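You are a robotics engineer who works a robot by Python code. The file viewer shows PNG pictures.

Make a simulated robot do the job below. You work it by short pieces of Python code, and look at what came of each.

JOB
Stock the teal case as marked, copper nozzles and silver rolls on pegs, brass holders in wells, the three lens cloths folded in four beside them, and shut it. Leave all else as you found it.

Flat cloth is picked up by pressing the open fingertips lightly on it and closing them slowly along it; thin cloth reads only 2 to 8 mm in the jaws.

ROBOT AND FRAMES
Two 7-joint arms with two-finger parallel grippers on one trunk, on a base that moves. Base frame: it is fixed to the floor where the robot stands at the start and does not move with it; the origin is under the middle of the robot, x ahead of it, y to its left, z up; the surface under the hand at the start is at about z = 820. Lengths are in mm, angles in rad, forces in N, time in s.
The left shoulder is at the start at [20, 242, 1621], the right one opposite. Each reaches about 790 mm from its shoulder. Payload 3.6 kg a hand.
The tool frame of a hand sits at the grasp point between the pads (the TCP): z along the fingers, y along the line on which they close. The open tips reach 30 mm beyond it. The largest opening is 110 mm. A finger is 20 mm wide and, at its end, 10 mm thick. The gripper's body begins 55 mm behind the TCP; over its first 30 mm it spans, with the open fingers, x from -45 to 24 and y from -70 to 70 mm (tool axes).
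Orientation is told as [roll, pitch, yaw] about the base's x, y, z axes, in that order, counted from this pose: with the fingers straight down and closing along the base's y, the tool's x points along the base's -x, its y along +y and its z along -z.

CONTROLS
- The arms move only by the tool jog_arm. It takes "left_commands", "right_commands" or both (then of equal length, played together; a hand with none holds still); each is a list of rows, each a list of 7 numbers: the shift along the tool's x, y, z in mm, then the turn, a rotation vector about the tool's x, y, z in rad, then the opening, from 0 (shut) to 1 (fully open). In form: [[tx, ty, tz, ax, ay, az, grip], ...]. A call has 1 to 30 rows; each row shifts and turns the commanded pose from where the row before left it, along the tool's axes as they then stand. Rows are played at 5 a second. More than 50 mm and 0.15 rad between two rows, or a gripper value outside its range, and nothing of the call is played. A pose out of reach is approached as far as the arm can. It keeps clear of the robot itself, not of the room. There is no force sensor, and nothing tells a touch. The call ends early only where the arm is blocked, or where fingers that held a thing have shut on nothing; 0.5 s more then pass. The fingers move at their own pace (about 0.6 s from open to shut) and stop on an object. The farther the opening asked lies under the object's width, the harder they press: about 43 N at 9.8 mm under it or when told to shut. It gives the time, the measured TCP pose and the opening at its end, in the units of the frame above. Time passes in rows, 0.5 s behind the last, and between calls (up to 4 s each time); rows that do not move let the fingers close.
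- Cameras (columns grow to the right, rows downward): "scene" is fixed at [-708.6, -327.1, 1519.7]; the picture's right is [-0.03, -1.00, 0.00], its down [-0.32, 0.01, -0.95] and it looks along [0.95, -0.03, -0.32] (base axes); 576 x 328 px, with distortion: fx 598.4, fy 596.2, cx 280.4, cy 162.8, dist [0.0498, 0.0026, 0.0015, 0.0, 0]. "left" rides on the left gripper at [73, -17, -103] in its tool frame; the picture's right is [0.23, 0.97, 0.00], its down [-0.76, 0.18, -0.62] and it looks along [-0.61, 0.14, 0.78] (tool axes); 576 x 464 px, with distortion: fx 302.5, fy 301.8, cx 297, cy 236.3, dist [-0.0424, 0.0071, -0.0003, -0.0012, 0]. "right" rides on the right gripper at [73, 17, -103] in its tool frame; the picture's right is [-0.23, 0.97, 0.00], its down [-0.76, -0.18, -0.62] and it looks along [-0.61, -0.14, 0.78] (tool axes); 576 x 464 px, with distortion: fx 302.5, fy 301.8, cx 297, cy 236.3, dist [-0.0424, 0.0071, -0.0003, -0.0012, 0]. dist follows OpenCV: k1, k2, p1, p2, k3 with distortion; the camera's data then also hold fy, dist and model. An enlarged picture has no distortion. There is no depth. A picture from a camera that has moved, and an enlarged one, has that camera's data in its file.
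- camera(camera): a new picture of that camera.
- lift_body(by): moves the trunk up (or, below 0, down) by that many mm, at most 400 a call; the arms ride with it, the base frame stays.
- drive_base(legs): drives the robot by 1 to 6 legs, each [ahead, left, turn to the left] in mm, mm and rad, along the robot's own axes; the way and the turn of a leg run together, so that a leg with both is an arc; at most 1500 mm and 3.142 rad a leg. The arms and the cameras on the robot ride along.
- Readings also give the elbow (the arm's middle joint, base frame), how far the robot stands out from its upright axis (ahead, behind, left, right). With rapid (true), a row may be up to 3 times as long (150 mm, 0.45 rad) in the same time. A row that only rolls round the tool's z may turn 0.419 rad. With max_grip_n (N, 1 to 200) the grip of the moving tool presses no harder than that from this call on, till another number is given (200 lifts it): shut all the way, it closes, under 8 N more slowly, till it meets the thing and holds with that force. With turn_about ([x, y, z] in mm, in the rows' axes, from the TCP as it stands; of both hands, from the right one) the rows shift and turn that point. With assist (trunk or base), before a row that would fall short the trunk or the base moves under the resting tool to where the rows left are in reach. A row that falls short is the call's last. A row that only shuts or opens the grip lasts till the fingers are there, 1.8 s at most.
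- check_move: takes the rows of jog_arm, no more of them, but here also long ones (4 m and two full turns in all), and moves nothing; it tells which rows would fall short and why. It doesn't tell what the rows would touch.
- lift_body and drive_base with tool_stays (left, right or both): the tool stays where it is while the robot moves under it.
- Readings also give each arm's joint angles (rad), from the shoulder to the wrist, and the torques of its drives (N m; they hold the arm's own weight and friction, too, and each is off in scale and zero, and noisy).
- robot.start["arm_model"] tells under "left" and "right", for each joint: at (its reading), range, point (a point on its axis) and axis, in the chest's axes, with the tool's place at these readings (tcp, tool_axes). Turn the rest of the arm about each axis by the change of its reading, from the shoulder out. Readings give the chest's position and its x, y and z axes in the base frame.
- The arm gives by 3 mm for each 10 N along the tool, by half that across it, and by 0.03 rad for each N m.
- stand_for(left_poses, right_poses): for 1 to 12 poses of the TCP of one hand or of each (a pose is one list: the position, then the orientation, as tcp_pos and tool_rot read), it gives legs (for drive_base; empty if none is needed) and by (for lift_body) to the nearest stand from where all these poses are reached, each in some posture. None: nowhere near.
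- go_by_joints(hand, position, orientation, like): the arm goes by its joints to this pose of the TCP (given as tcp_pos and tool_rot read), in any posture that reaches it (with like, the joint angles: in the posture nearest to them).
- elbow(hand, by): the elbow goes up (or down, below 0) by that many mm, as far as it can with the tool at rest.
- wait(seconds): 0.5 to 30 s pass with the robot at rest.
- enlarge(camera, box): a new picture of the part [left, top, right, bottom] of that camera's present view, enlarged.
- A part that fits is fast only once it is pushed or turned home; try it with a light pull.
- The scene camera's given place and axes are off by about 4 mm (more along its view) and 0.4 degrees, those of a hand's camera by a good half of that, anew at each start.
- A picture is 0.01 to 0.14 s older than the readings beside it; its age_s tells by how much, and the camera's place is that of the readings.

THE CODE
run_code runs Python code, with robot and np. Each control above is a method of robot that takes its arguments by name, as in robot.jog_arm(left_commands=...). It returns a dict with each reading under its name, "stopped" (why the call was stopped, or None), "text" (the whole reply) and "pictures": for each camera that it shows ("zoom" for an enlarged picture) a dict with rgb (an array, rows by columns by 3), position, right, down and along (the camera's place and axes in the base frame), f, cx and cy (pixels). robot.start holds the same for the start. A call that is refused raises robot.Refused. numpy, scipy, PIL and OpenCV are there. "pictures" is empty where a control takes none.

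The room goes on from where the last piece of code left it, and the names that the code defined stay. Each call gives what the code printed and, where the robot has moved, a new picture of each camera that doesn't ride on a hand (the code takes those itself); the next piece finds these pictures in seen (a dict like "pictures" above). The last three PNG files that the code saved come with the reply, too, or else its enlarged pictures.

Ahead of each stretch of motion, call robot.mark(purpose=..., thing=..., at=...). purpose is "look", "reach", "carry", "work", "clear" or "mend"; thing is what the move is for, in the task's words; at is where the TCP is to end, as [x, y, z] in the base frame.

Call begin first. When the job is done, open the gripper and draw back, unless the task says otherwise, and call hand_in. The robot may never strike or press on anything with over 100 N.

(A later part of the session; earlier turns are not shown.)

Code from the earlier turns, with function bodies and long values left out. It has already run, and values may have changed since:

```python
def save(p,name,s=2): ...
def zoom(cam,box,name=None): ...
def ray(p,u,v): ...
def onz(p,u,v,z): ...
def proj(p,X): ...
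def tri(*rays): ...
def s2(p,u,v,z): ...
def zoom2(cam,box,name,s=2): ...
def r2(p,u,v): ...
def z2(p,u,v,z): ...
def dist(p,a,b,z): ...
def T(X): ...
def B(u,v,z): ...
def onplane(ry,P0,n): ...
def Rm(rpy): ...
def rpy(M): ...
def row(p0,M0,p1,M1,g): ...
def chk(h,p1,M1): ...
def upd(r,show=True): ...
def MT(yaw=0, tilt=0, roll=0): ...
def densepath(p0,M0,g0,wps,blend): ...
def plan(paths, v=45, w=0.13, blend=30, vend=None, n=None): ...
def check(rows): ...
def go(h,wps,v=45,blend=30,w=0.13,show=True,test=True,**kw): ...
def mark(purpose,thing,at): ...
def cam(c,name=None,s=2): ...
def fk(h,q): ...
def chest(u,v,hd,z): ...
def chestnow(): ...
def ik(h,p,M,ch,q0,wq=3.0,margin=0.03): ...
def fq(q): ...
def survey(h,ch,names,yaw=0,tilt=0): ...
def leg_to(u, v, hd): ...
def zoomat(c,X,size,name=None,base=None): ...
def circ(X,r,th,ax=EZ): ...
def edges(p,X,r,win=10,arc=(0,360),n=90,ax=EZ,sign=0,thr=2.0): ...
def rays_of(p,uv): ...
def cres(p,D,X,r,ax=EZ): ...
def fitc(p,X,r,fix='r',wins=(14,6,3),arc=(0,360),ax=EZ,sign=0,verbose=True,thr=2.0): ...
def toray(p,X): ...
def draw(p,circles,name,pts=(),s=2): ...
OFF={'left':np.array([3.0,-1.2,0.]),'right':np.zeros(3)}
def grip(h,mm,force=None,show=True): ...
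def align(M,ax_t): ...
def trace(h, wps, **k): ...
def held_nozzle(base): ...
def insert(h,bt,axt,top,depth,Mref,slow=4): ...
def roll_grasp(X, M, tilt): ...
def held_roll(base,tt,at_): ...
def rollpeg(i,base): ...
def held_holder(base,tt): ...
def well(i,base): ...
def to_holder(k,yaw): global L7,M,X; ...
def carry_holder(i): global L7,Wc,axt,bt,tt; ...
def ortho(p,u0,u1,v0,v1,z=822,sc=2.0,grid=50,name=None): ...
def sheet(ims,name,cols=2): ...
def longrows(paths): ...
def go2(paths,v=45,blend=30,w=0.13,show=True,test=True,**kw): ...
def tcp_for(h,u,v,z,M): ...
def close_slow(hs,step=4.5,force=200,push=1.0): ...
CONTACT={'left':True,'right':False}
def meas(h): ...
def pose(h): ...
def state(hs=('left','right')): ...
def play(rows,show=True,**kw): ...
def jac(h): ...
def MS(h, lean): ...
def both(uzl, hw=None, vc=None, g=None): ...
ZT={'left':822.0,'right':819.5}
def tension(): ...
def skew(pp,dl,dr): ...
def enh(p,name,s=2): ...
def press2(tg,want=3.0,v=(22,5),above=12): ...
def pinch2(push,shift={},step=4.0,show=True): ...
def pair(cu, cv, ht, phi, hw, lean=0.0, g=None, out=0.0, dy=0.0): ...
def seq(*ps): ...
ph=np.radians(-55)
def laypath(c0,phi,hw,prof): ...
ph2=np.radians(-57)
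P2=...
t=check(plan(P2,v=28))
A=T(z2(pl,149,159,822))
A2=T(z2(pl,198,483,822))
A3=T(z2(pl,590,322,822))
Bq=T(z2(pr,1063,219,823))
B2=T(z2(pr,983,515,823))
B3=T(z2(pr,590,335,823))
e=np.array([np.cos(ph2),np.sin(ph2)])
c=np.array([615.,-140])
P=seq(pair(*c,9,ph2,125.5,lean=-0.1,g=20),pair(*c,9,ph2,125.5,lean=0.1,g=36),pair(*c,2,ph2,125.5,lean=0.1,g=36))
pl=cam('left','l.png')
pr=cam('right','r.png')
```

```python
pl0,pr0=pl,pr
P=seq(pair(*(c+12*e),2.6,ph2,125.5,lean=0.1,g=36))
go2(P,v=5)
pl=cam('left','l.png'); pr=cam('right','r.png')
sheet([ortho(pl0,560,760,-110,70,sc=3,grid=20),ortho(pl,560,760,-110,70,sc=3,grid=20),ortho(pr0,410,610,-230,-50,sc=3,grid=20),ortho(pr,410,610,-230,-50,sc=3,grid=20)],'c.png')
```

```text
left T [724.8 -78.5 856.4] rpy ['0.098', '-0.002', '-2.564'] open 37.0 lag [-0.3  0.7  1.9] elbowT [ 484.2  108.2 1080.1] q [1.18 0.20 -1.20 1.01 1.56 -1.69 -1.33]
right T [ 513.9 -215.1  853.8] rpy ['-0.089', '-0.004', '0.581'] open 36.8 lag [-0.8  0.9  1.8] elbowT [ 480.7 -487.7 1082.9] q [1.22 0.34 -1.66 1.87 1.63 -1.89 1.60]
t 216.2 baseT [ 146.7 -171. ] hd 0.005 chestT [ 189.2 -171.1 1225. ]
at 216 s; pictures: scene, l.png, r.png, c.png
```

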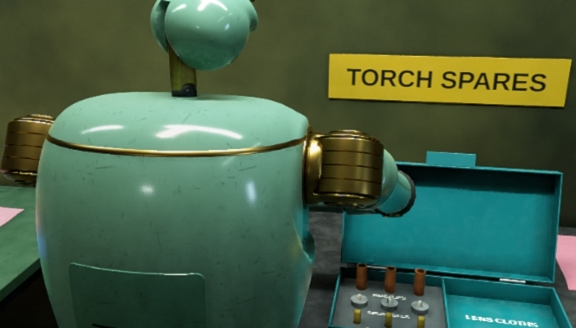

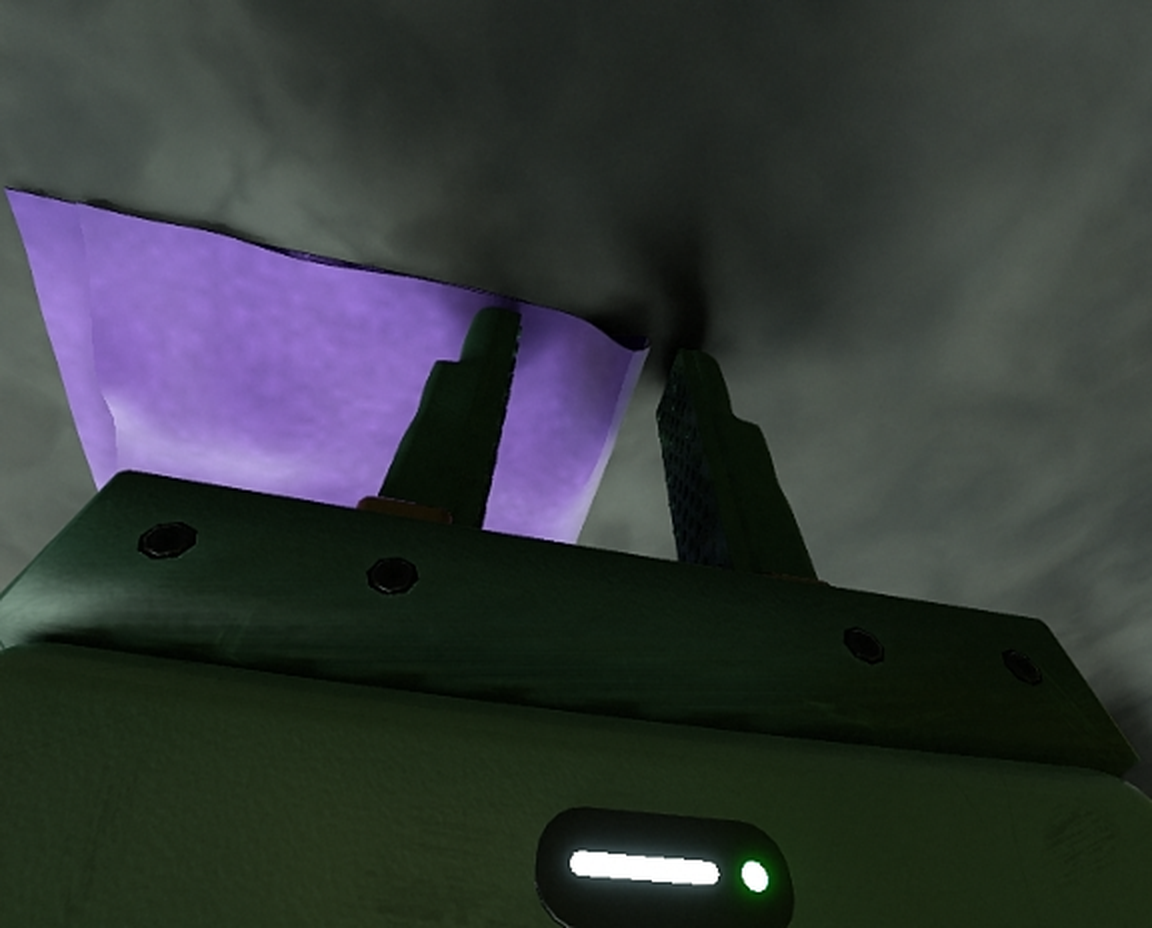

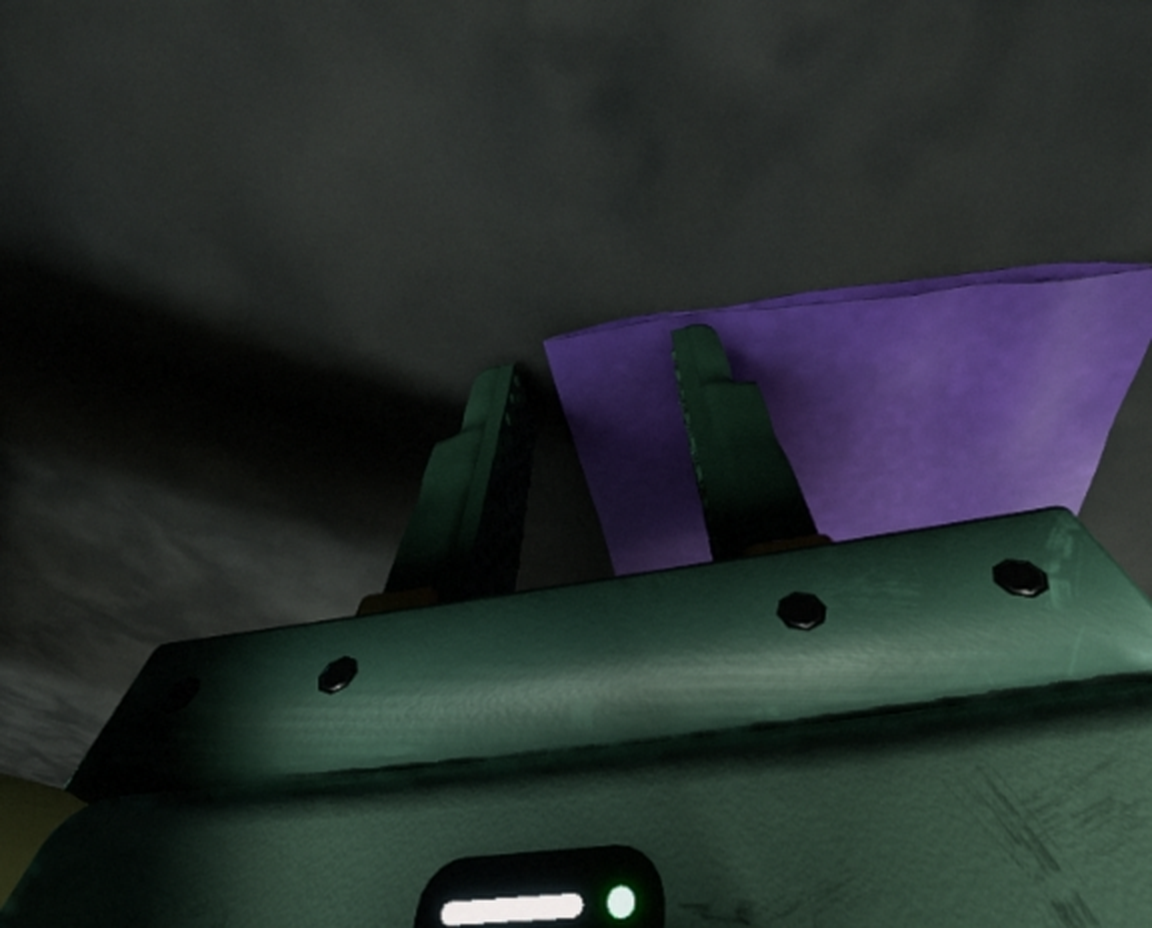

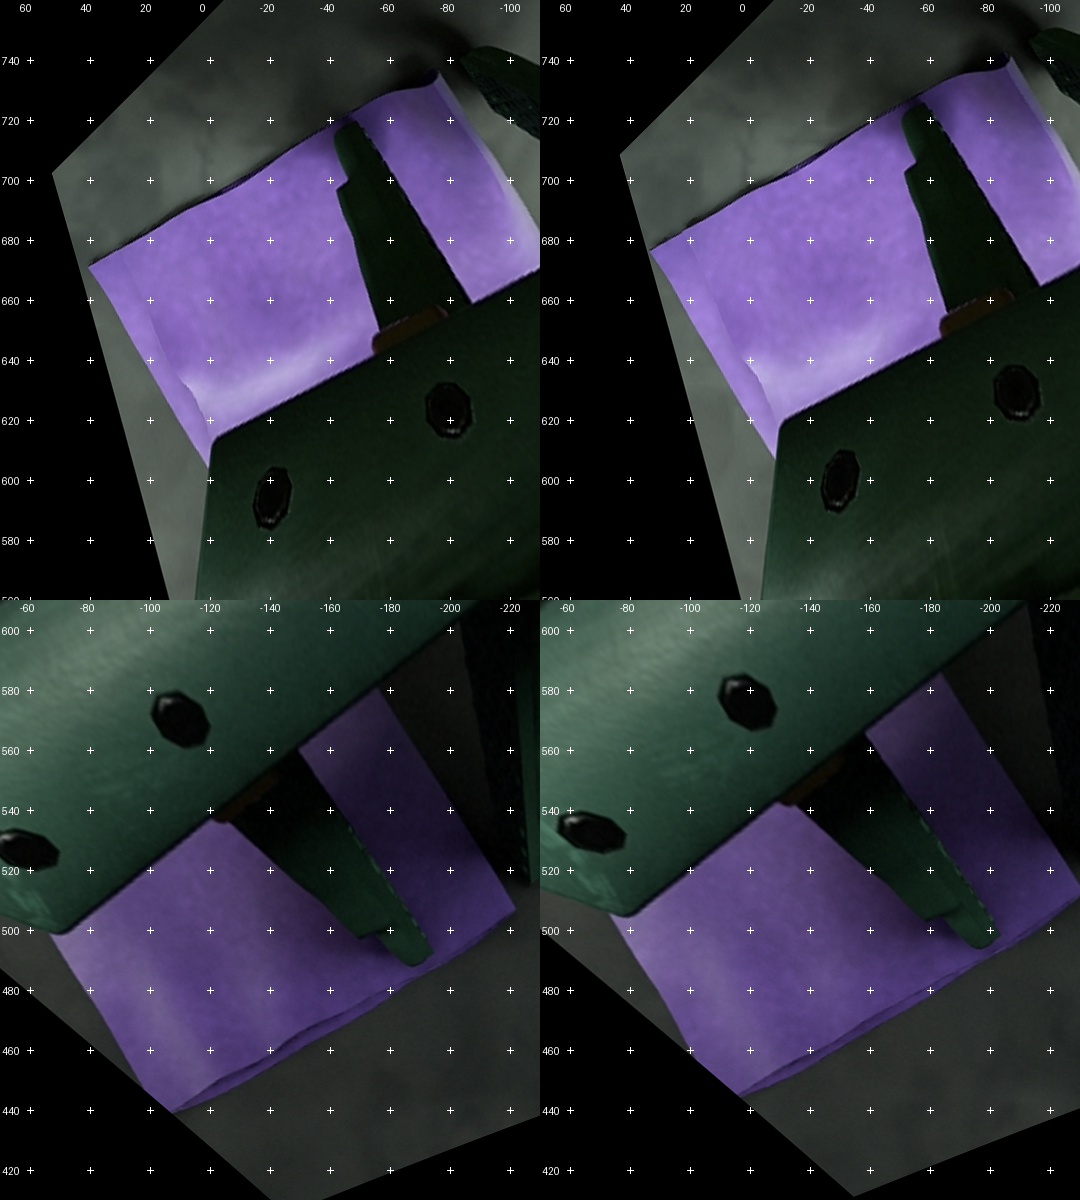

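```python
ph3=np.radians(31); c3=np.array([591.5,-97.])
P=seq(pair(*(c+12*e),25,ph2,125.5,lean=0.05,g=38),pair(606,-122,70,np.radians(-18),92,g=40,out=0.05),pair(*c3,45,ph3,62,g=40,out=0.1))
t=check(plan(P,v=45,w=0.15)); print(t); trace('left',P['left']); trace('right',P['right'])
Pd={h:P[h]+[pair(*c3,0,ph3,59,g=40,out=0.1)[h],pair(*c3,160,ph3,59,g=0,out=0.1)[h]] for h in P}
print(check(longrows(Pd)))
```

```text
every row is in reach
   [726.  -80.5 877. ] [1.22 0.18 -1.21 0.99 1.62 -1.79 -1.27] err 0 [ 490.9  101.6 1092.6]
   [634.9 -33.1 922. ] [1.30 0.55 -1.38 1.63 1.87 -1.86 -0.25] err 0 [ 469.1  210.9 1121.8]
   [558.  -41.3 896.9] [1.20 0.67 -1.44 1.98 1.67 -1.75 0.79] err 0 [ 440.5  243.1 1103.1]
   [ 515.5 -217.2  874.5] [1.25 0.37 -1.62 1.90 1.69 -1.89 1.60] err 0 [ 482.9 -495.8 1094.1]
   [ 577.1 -210.9  919.5] [1.27 0.37 -1.43 1.76 1.80 -1.92 0.72] err 0 [ 487.4 -496.1 1104.3]
   [ 625.  -152.7  894.4] [1.21 0.12 -1.33 1.33 1.76 -1.89 -0.36] err 0 [ 491.  -420.3 1084.9]
every row is in reach
at 216 s; pictures: scene
```

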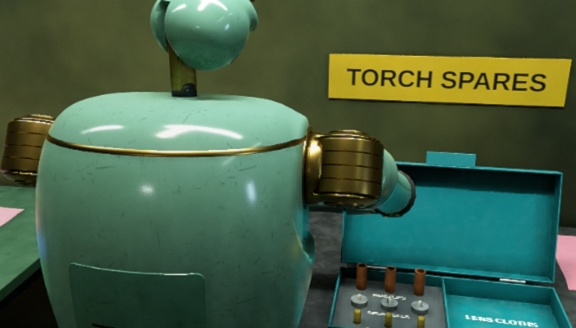

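```python
mark('reach','purple lens cloth',P['left'][-1][0])
go2(P,v=[25,45,45],w=0.145,blend=15)
CONTACT['left']=CONTACT['right']=False
pl=cam('left','l.png'); pr=cam('right','r.png')
sheet([ortho(pl,420,770,-260,70,sc=1.8,grid=25),ortho(pr,420,770,-260,70,sc=1.8,grid=25)],'c.png')
```

```text
left T [557.9 -40.7 897.6] rpy ['-0.005', '-0.101', '-1.030'] open 40.0 lag [-0.1  0.6  0.7] elbowT [ 436.7  243.3 1096. ] q [1.16 0.67 -1.40 1.98 1.67 -1.79 0.79]
right T [ 625.9 -152.9  895.4] rpy ['0.002', '-0.108', '2.114'] open 39.8 lag [ 0.9 -0.1  1. ] elbowT [ 491.9 -421.4 1087. ] q [1.22 0.12 -1.33 1.32 1.77 -1.88 -0.37]
t 219.9 baseT [ 146.7 -171.1] hd 0.005 chestT [ 189.8 -171.  1225.2]
at 220 s; pictures: scene, l.png, r.png, c.png
```

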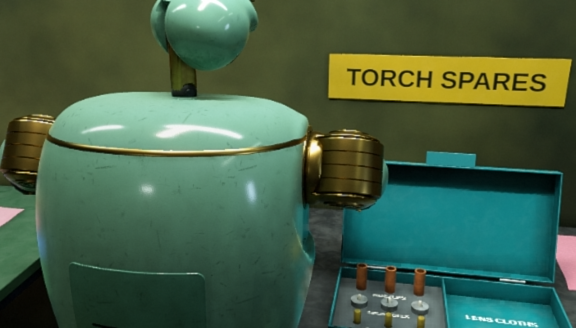

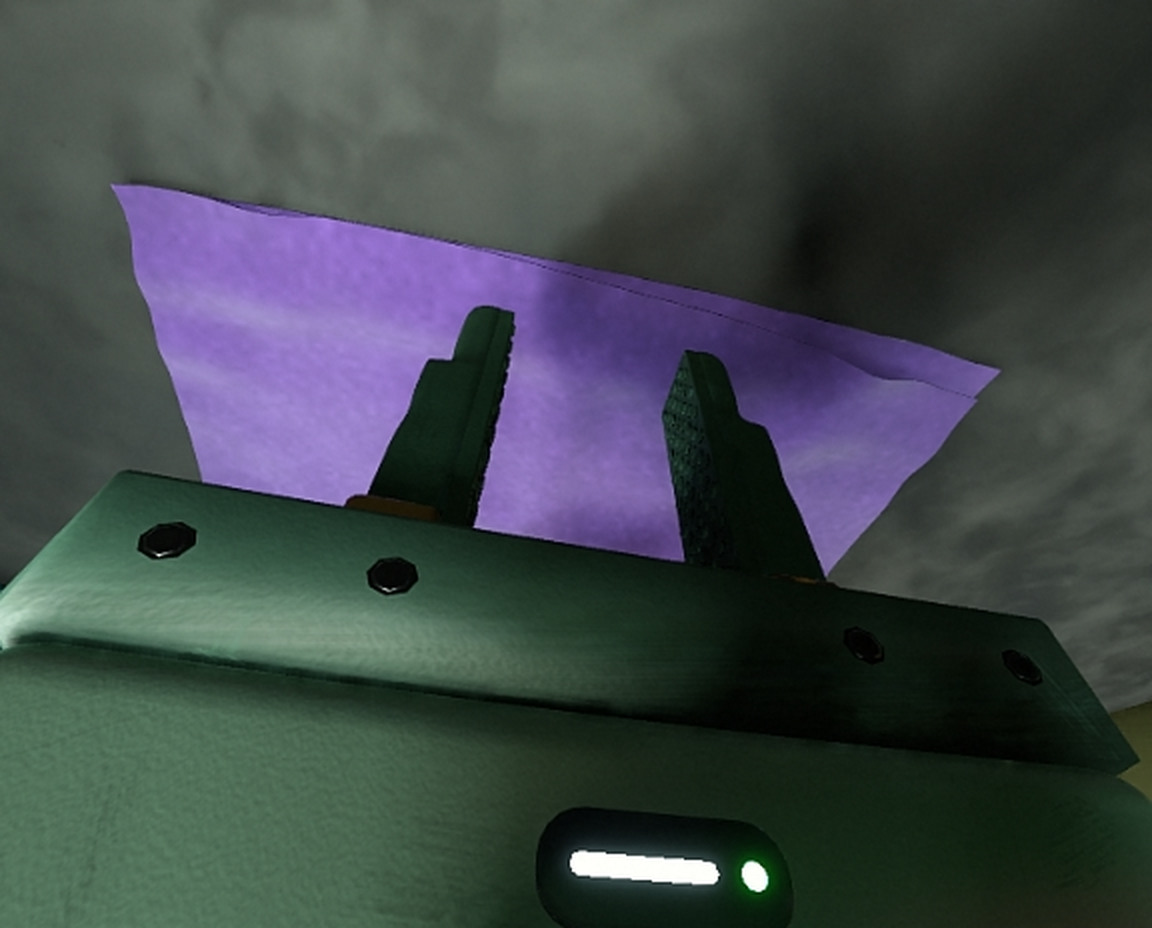

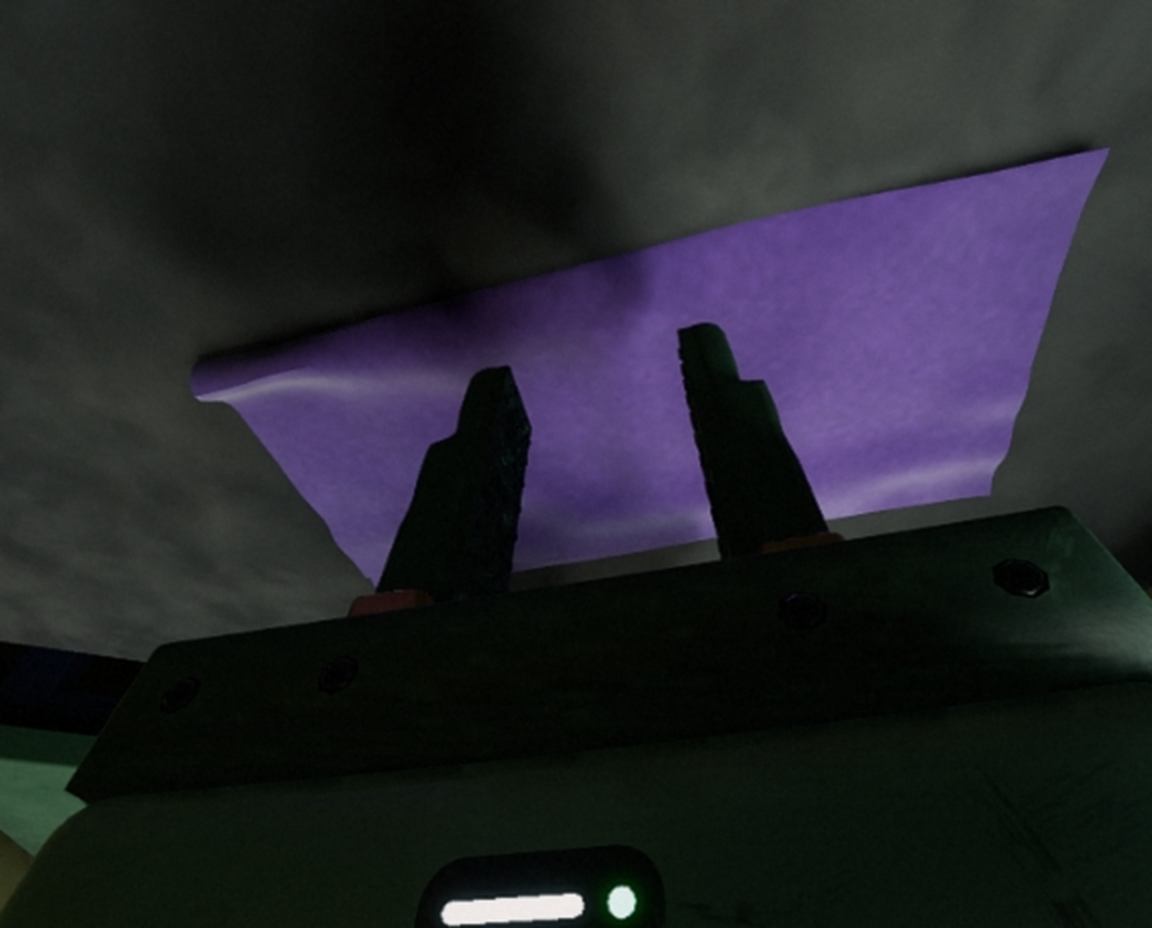

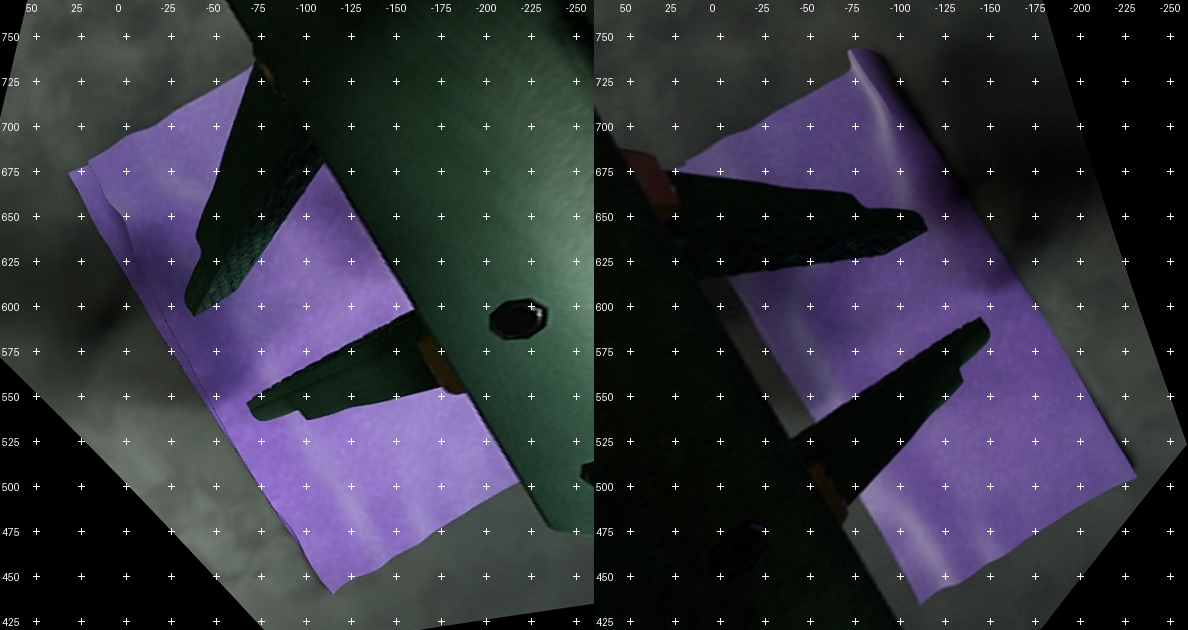

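```python
a1=T(z2(pl,111,184,823)); a2=T(z2(pl,1001,370,822)); am=T(z2(pl,600,268,822)); at=T(z2(pl,600,281,823))
b1=T(z2(pr,1109,148,823)); b2=T(z2(pr,195,358,824)); bm=T(z2(pr,590,262,823))
print(a1,a2,am,at,(a1+a2)/2,np.linalg.norm(a1-a2),np.degrees(np.arctan2(*(a2-a1)[1::-1])))
print(b1,b2,bm,(b1+b2)/2,np.linalg.norm(b1-b2),np.degrees(np.arctan2(*(b2-b1)[1::-1])))
L=np.array([np.cos(ph3),np.sin(ph3),0]); N=np.array([-np.sin(ph3),np.cos(ph3),0])
for x in (a1,a2,am,at,b1,b2,bm): print(round(x@L,1),round(x@N,1))
for h in ('left','right'):
    p,M=meas(h); x=T(p+M@(OFF[h]+[0,0,30])); print(h,round(x@L,1),round(x@N,1))
```

```text
[ 440.5 -114.1  823. ] [673.9  32.2 822. ] [555.  -37.5 822. ] [557.5 -40.1 823. ] [557.2 -41.  822.5] 275.4215106406653 32.08935479471289
[ 505.8 -231.6  823. ] [739.5 -91.  824. ] [ 627.6 -158.3  823. ] [ 622.6 -161.3  823.5] 272.7520242481654 31.047748192077524
318.8 -324.7
594.2 -319.5
456.4 -318.0
457.2 -321.5
314.2 -459.1
587.0 -458.8
456.4 -458.9
left 456.1 -322.7
right 455.5 -448.7
at 220 s; pictures: none, as the robot has not moved
```

```python
def tipat(h,uv,ht,M): 
    p=B(uv[0],uv[1],ZT[h]+ht)-30*M[:,2]; o=M@OFF[h]; o[2]=0
    return p-o
PP=pair(*c3,0,ph3,60,out=0.1)
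tg={'left':(tipat('left',456.5*L-327*N,0,PP['left'][1]),PP['left'][1],39/110),'right':(tipat('right',450.6*L-448*N,0,PP['right'][1]),PP['right'][1],39/110)}
mark('reach','purple lens cloth',tg['left'][0])
push=press2(tg,want=3.0); print(push)
pl=cam('left','l.png'); pr=cam('right','r.png')
```

```text
left T [560.7 -45.  853.9] rpy ['0.003', '-0.098', '-1.032'] open 39.1 lag [ 0.3 -0.7  2. ] elbowT [ 430.1  231.5 1072. ] q [1.07 0.63 -1.41 1.89 1.54 -1.71 0.72]
right T [ 620.8 -154.7  851. ] rpy ['-0.004', '-0.094', '2.115'] open 36.8 lag [-0.3 -0.   1.6] elbowT [ 480.5 -417.1 1065. ] q [1.14 0.11 -1.35 1.27 1.64 -1.79 -0.45]
t 221.6 baseT [ 146.7 -171.1] hd 0.005 chestT [ 188.8 -171.4 1224.9]
lag {'left': np.float64(2.04987504165922), 'right': np.float64(1.649875041659243)}
{'left': 0.9501249583407798, 'right': 1.350124958340757}
at 222 s; pictures: scene, l.png, r.png
```

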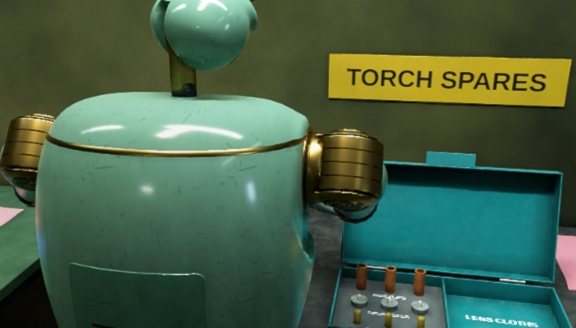

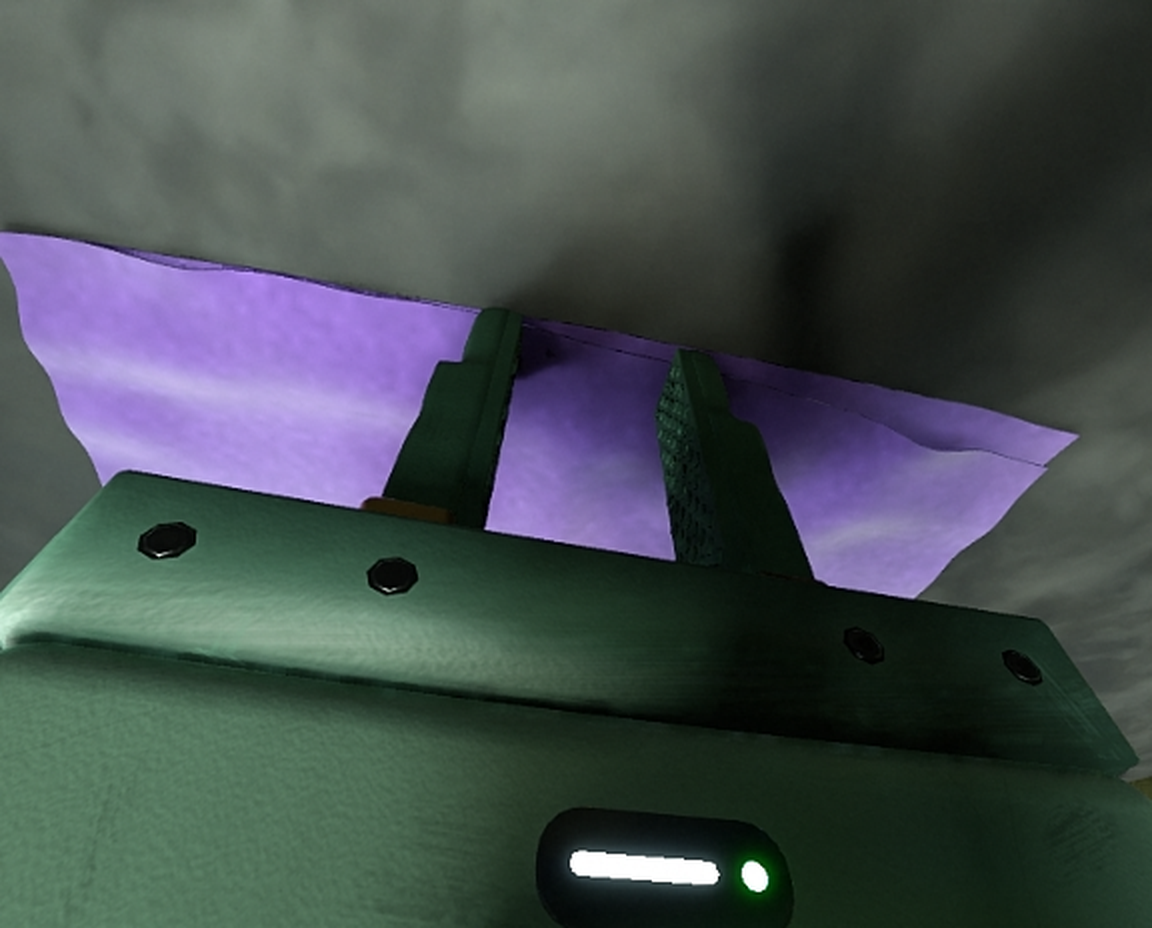

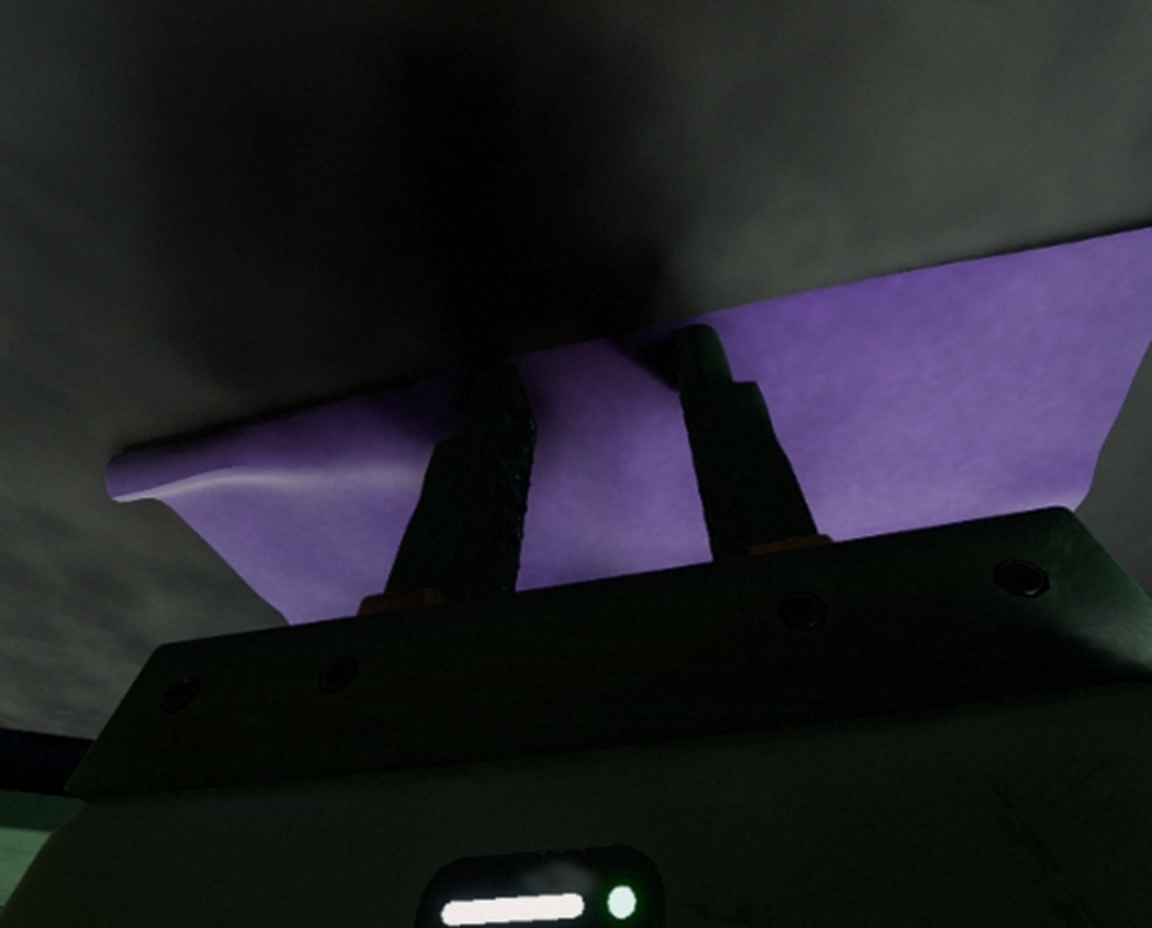

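```python
pinch2(push)
pl=cam('left','l.png'); a=zoom2('left',[240,120,360,217],'a.png'); b=zoom2('right',[240,125,360,222],'b.png')
```

```text
left T [560.7 -44.8 853.9] rpy ['0.007', '-0.101', '-1.028'] open 1.8 lag [ 0.3 -0.5  3. ] elbowT [ 429.9  232.5 1071.9] q [1.07 0.63 -1.41 1.89 1.53 -1.71 0.72]
right T [ 621.4 -154.3  850.6] rpy ['-0.004', '-0.096', '2.110'] open 2.3 lag [0.2 0.4 2.6] elbowT [ 480.4 -415.9 1064.9] q [1.14 0.11 -1.35 1.26 1.64 -1.79 -0.45]
t 226.6 baseT [ 146.7 -171. ] hd 0.005 chestT [ 188.8 -171.3 1224.9]
at 227 s; pictures: scene, l.png, a.png, b.png
```

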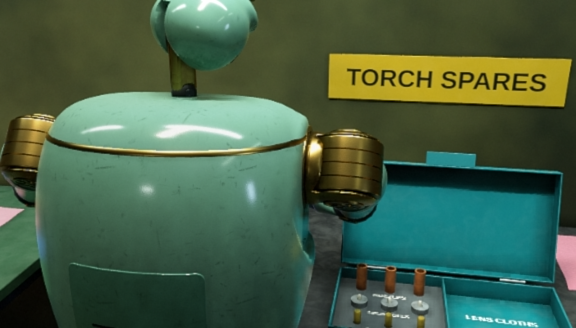

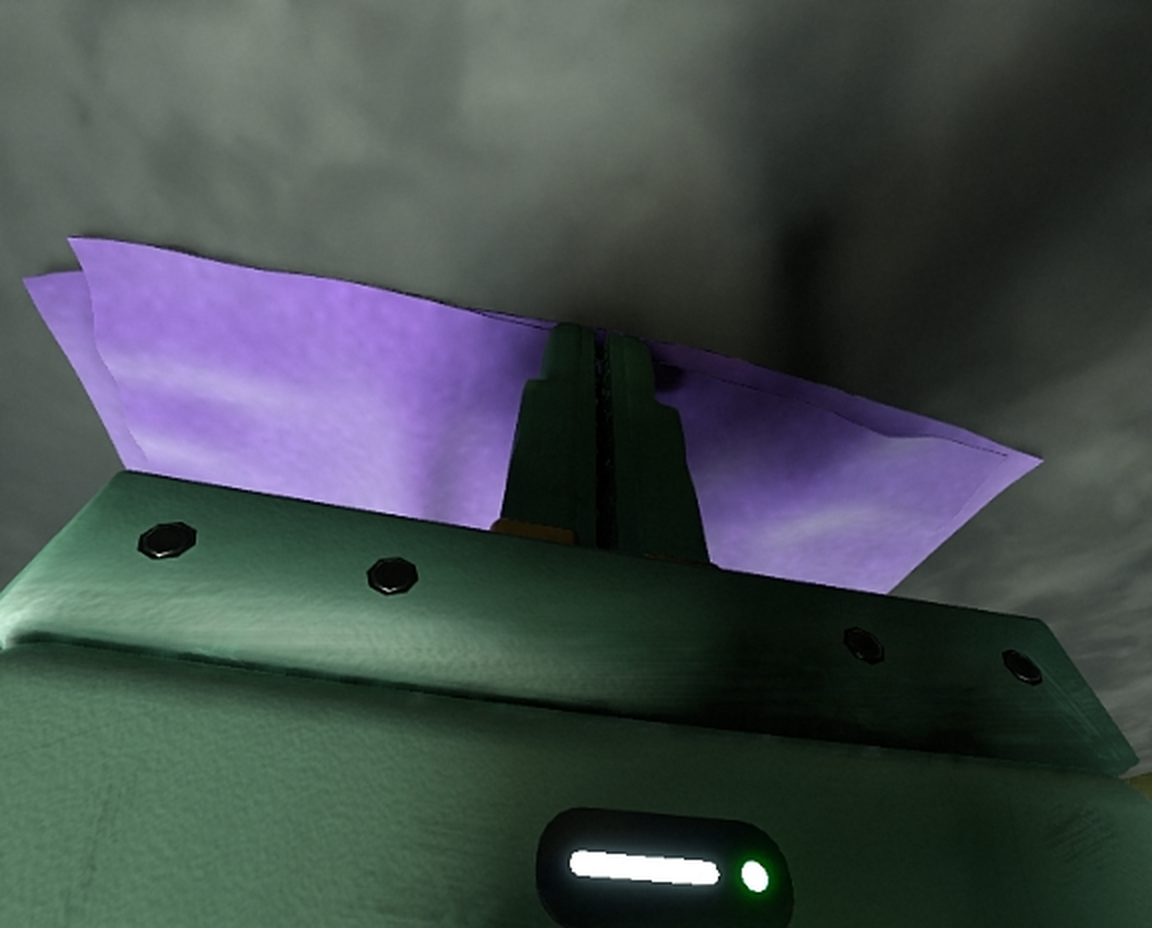

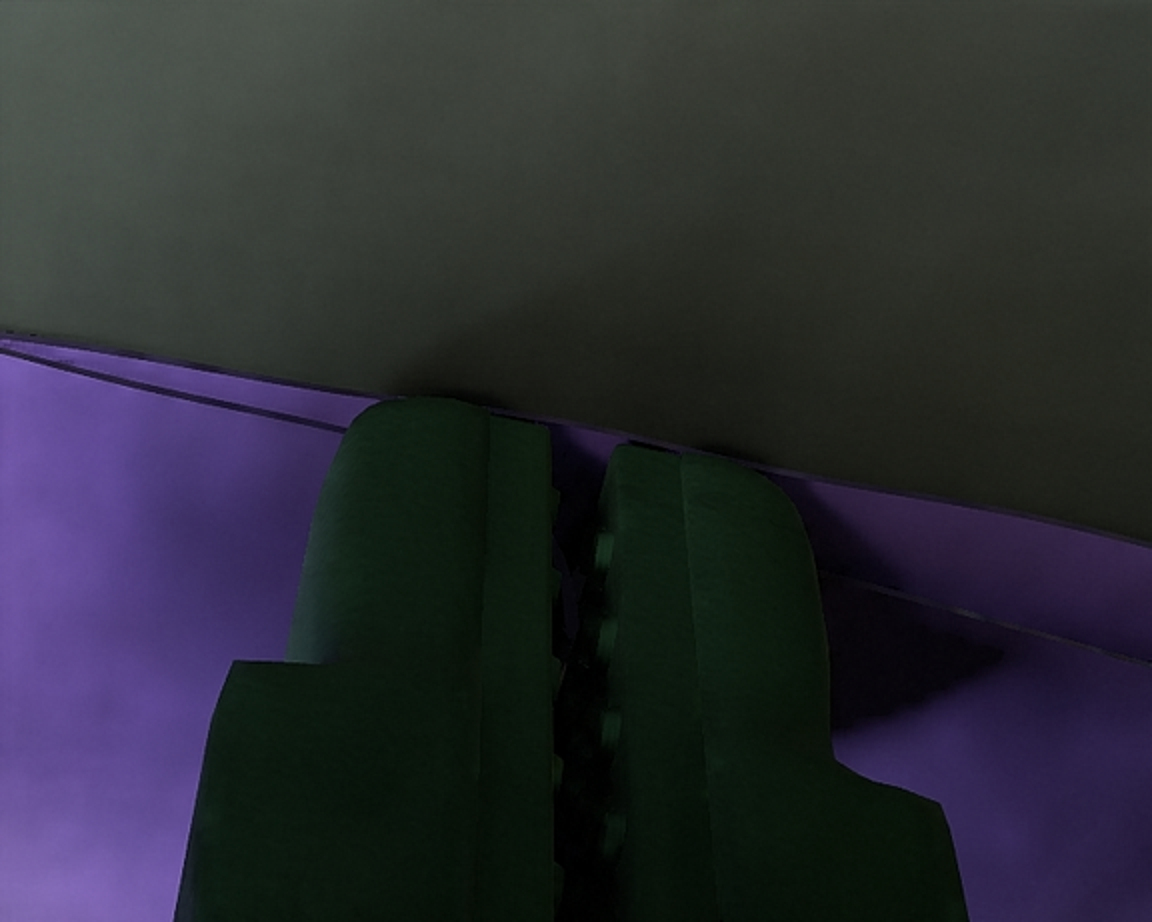

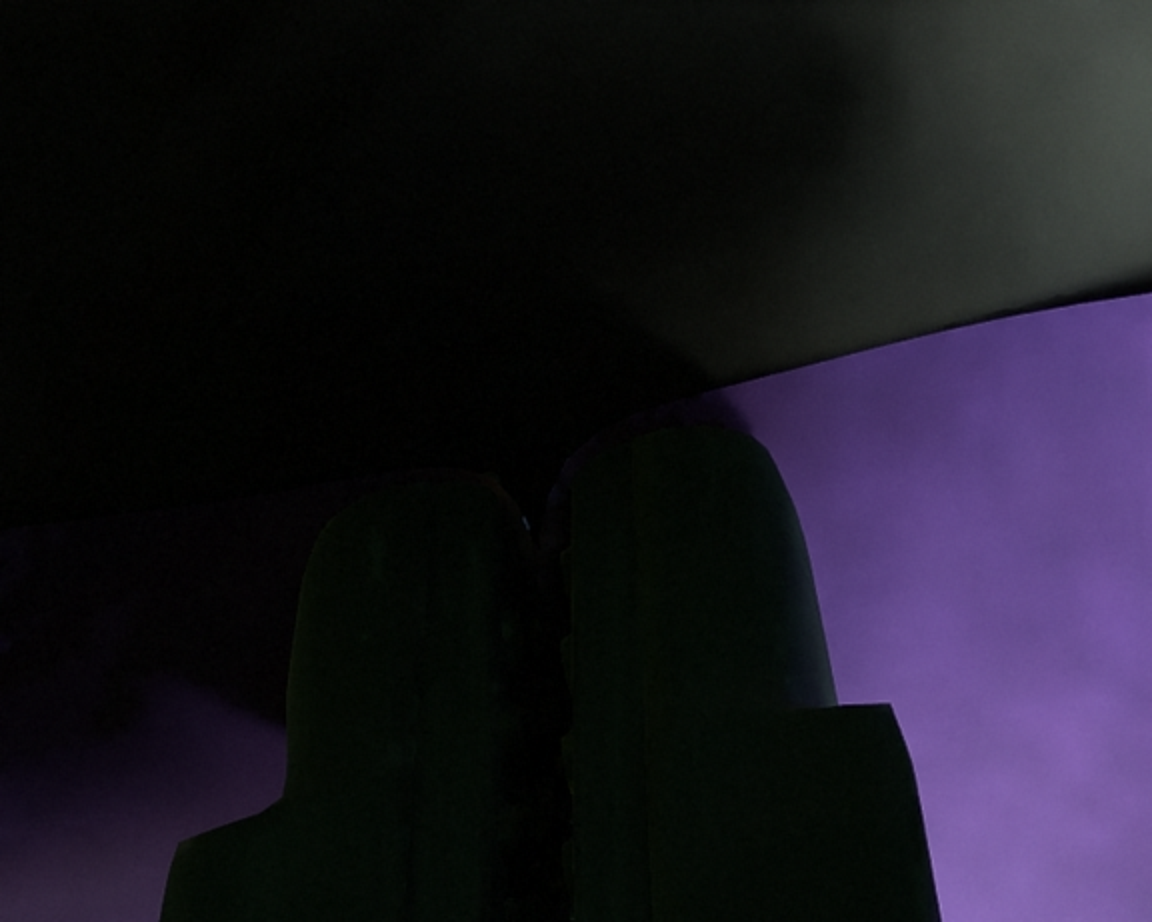

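```python
def shift2(ds,hs=('left','right')):
    return {h:[(pose(h)[0]+B(*d),pose(h)[1],None) for d in ds] for h in hs}
P=shift2([np.array([0,0,8.]),-18*N+[0,0,22.]])
mark('mend','purple lens cloth',P['left'][-1][0])
go2(P,v=10,blend=3)
CONTACT['left']=CONTACT['right']=False
pl=cam('left','l.png'); pr=cam('right','r.png'); a=zoom2('left',[220,100,380,229],'a.png')
```

```text
left T [569.7 -59.6 873.1] rpy ['0.005', '-0.102', '-1.028'] open 1.8 lag [0.  0.1 0.2] elbowT [ 442.6  220.8 1081.2] q [1.13 0.59 -1.41 1.88 1.60 -1.76 0.76]
right T [ 630.4 -169.9  870.2] rpy ['-0.002', '-0.098', '2.110'] open 2.3 lag [-0.1  0.2  0.2] elbowT [ 485.7 -431.1 1075.1] q [1.17 0.15 -1.33 1.31 1.70 -1.83 -0.43]
t 228.1 baseT [ 146.7 -171.1] hd 0.005 chestT [ 189.7 -171.1 1225. ]
at 228 s; pictures: scene, l.png, r.png, a.png
```

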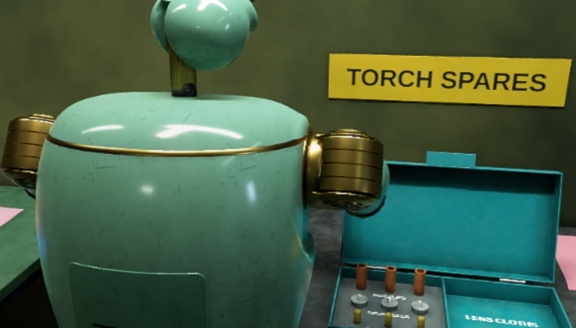

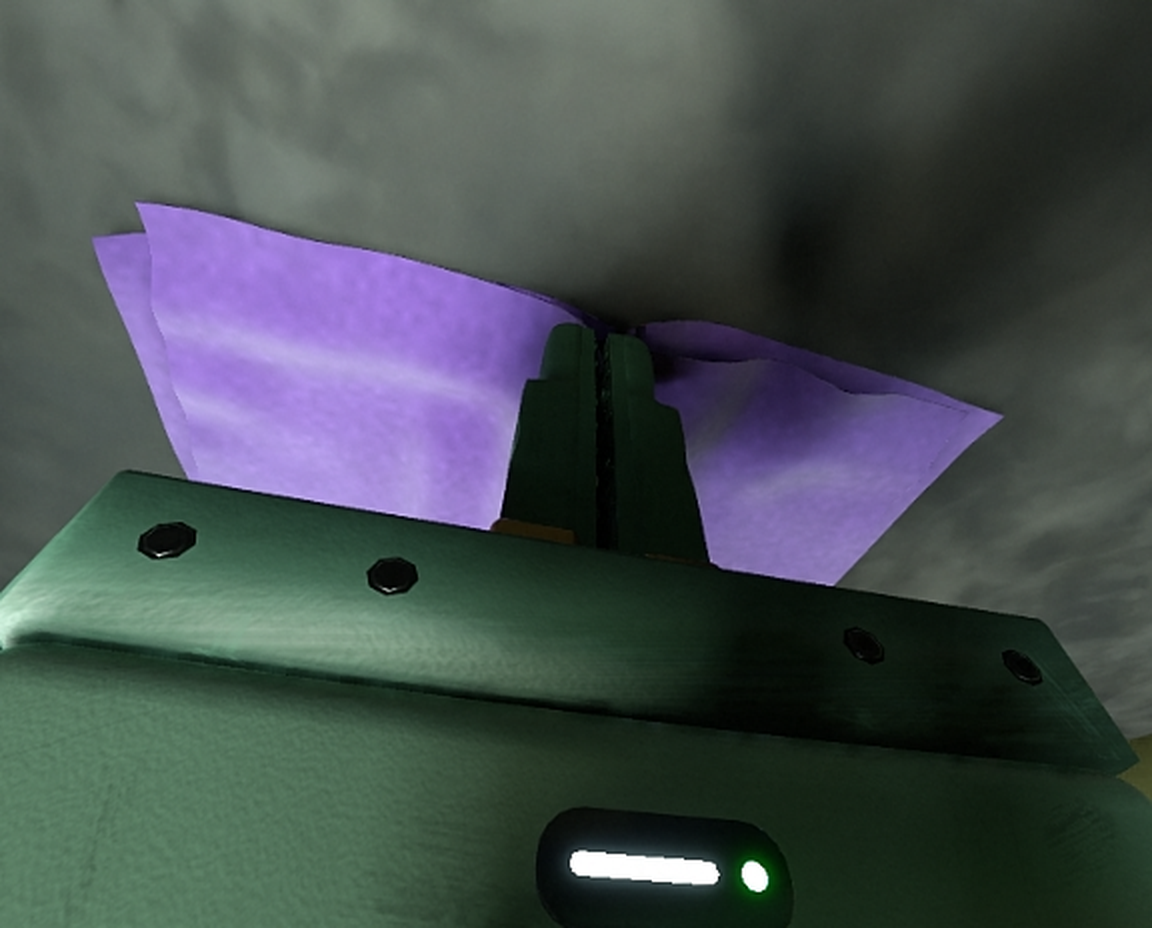

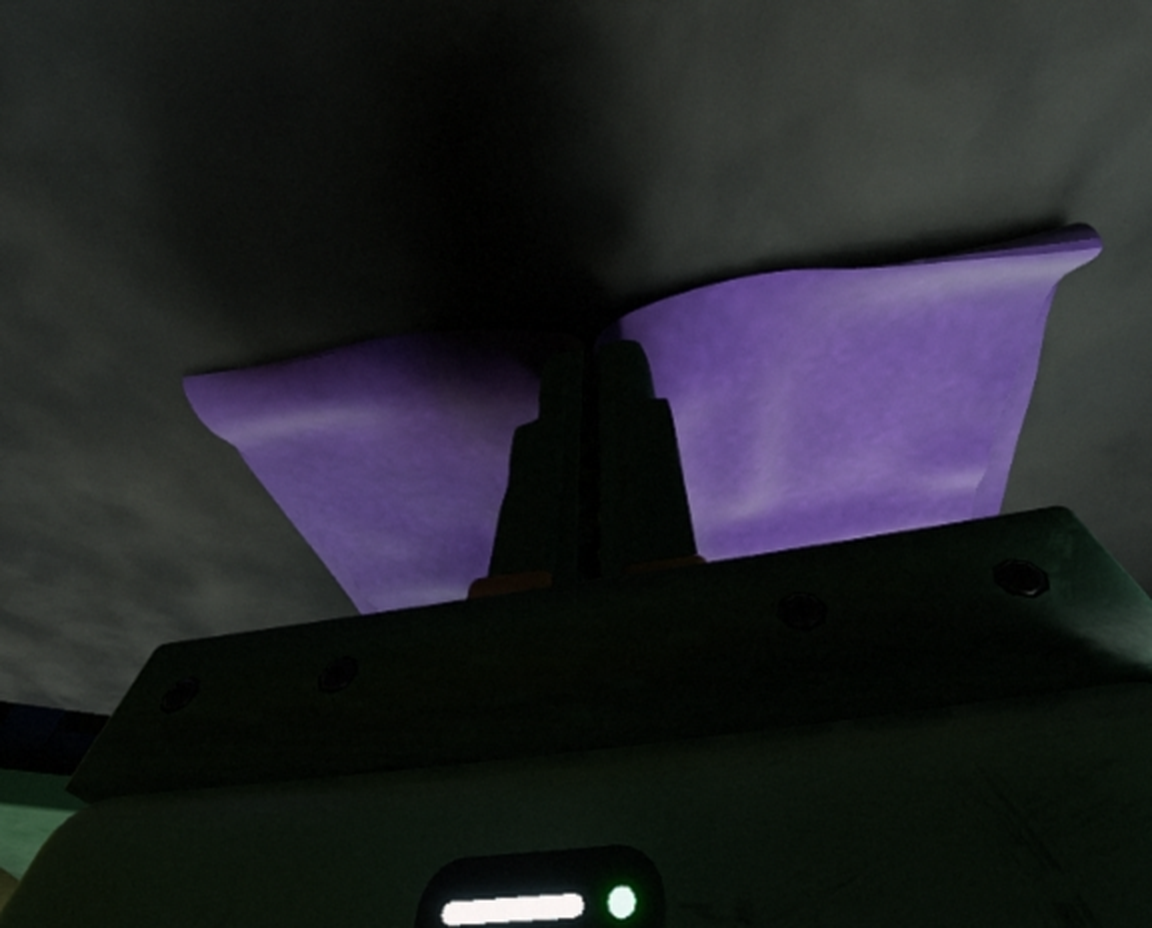

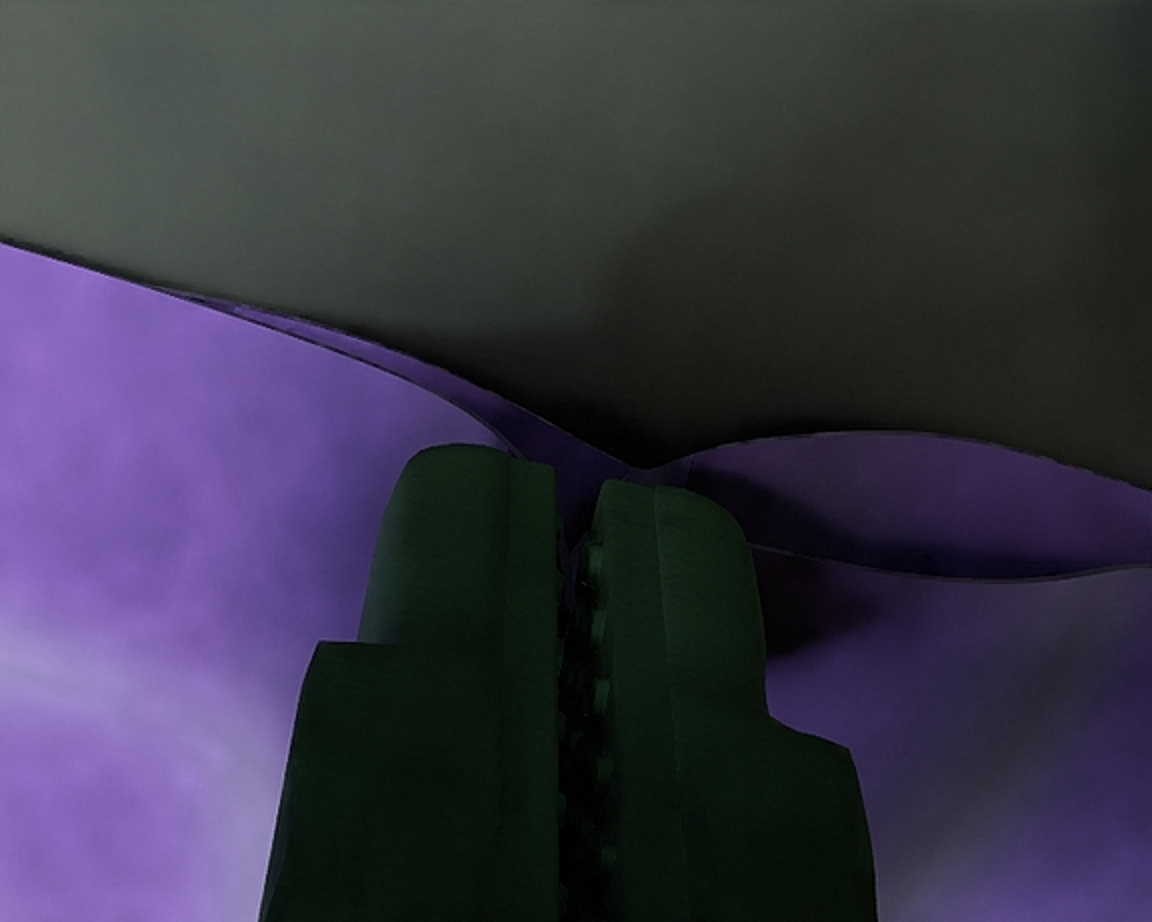

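```python
for px,z in (((200,296),823),((400,352),825),((645,468),836),((850,430),823),((1100,470),822),((1100,567),825),((400,378),829)):
    x=T(z2(a,*px,z)); print(px,round(x@L,1),round(x@N,1))
p,M=meas('left'); x=T(p+M@(OFF['left']+[0,0,30])); print(round(x@L,1),round(x@N,1),x[2])
for px in ((135,203),(92,238),(968,409),(1003,416)):
    x=T(z2(pl,*px,823)); print(px,round(x@L,1),round(x@N,1))
```

```text
(200, 296) 429.6 -338.9
(400, 352) 444.4 -338.6
(645, 468) 462.3 -337.3
(850, 430) 478.5 -337.9
(1100, 470) 498.5 -337.1
(1100, 567) 500.7 -343.5
(400, 378) 444.6 -338.5
456.8 -345.0 842.9865834188822
(135, 203) 342.8 -338.2
(92, 238) 329.3 -350.0
(968, 409) 572.5 -344.9
(1003, 416) 584.7 -344.5
at 228 s; pictures: none, as the robot has not moved
```

```python
Ml=PP['left'][1]
pt=tipat('left',458.5*L-345.5*N,-0.5,Ml)
mark('mend','purple lens cloth',pt)
go('left',[(pt+[0,0,20],Ml,44/110),(pt+[0,0,8],Ml,44/110),(pt,Ml,44/110)],v=[10,12,5],blend=2)
CONTACT['left']=True
pl=cam('left','l.png'); a=zoom2('left',[220,100,380,229],'a.png')
```

```text
left T [571.7 -59.6 854.2] rpy ['-0.002', '-0.098', '-1.028'] open 43.9 lag [ 0.1 -0.4  2.8] elbowT [ 439.4  217.2 1071. ] q [1.09 0.57 -1.41 1.83 1.55 -1.72 0.72]
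t 229.4 baseT [ 146.7 -171.1] hd 0.005 chestT [ 188.7 -171.2 1225. ]
at 229 s; pictures: scene, l.png, a.png
```

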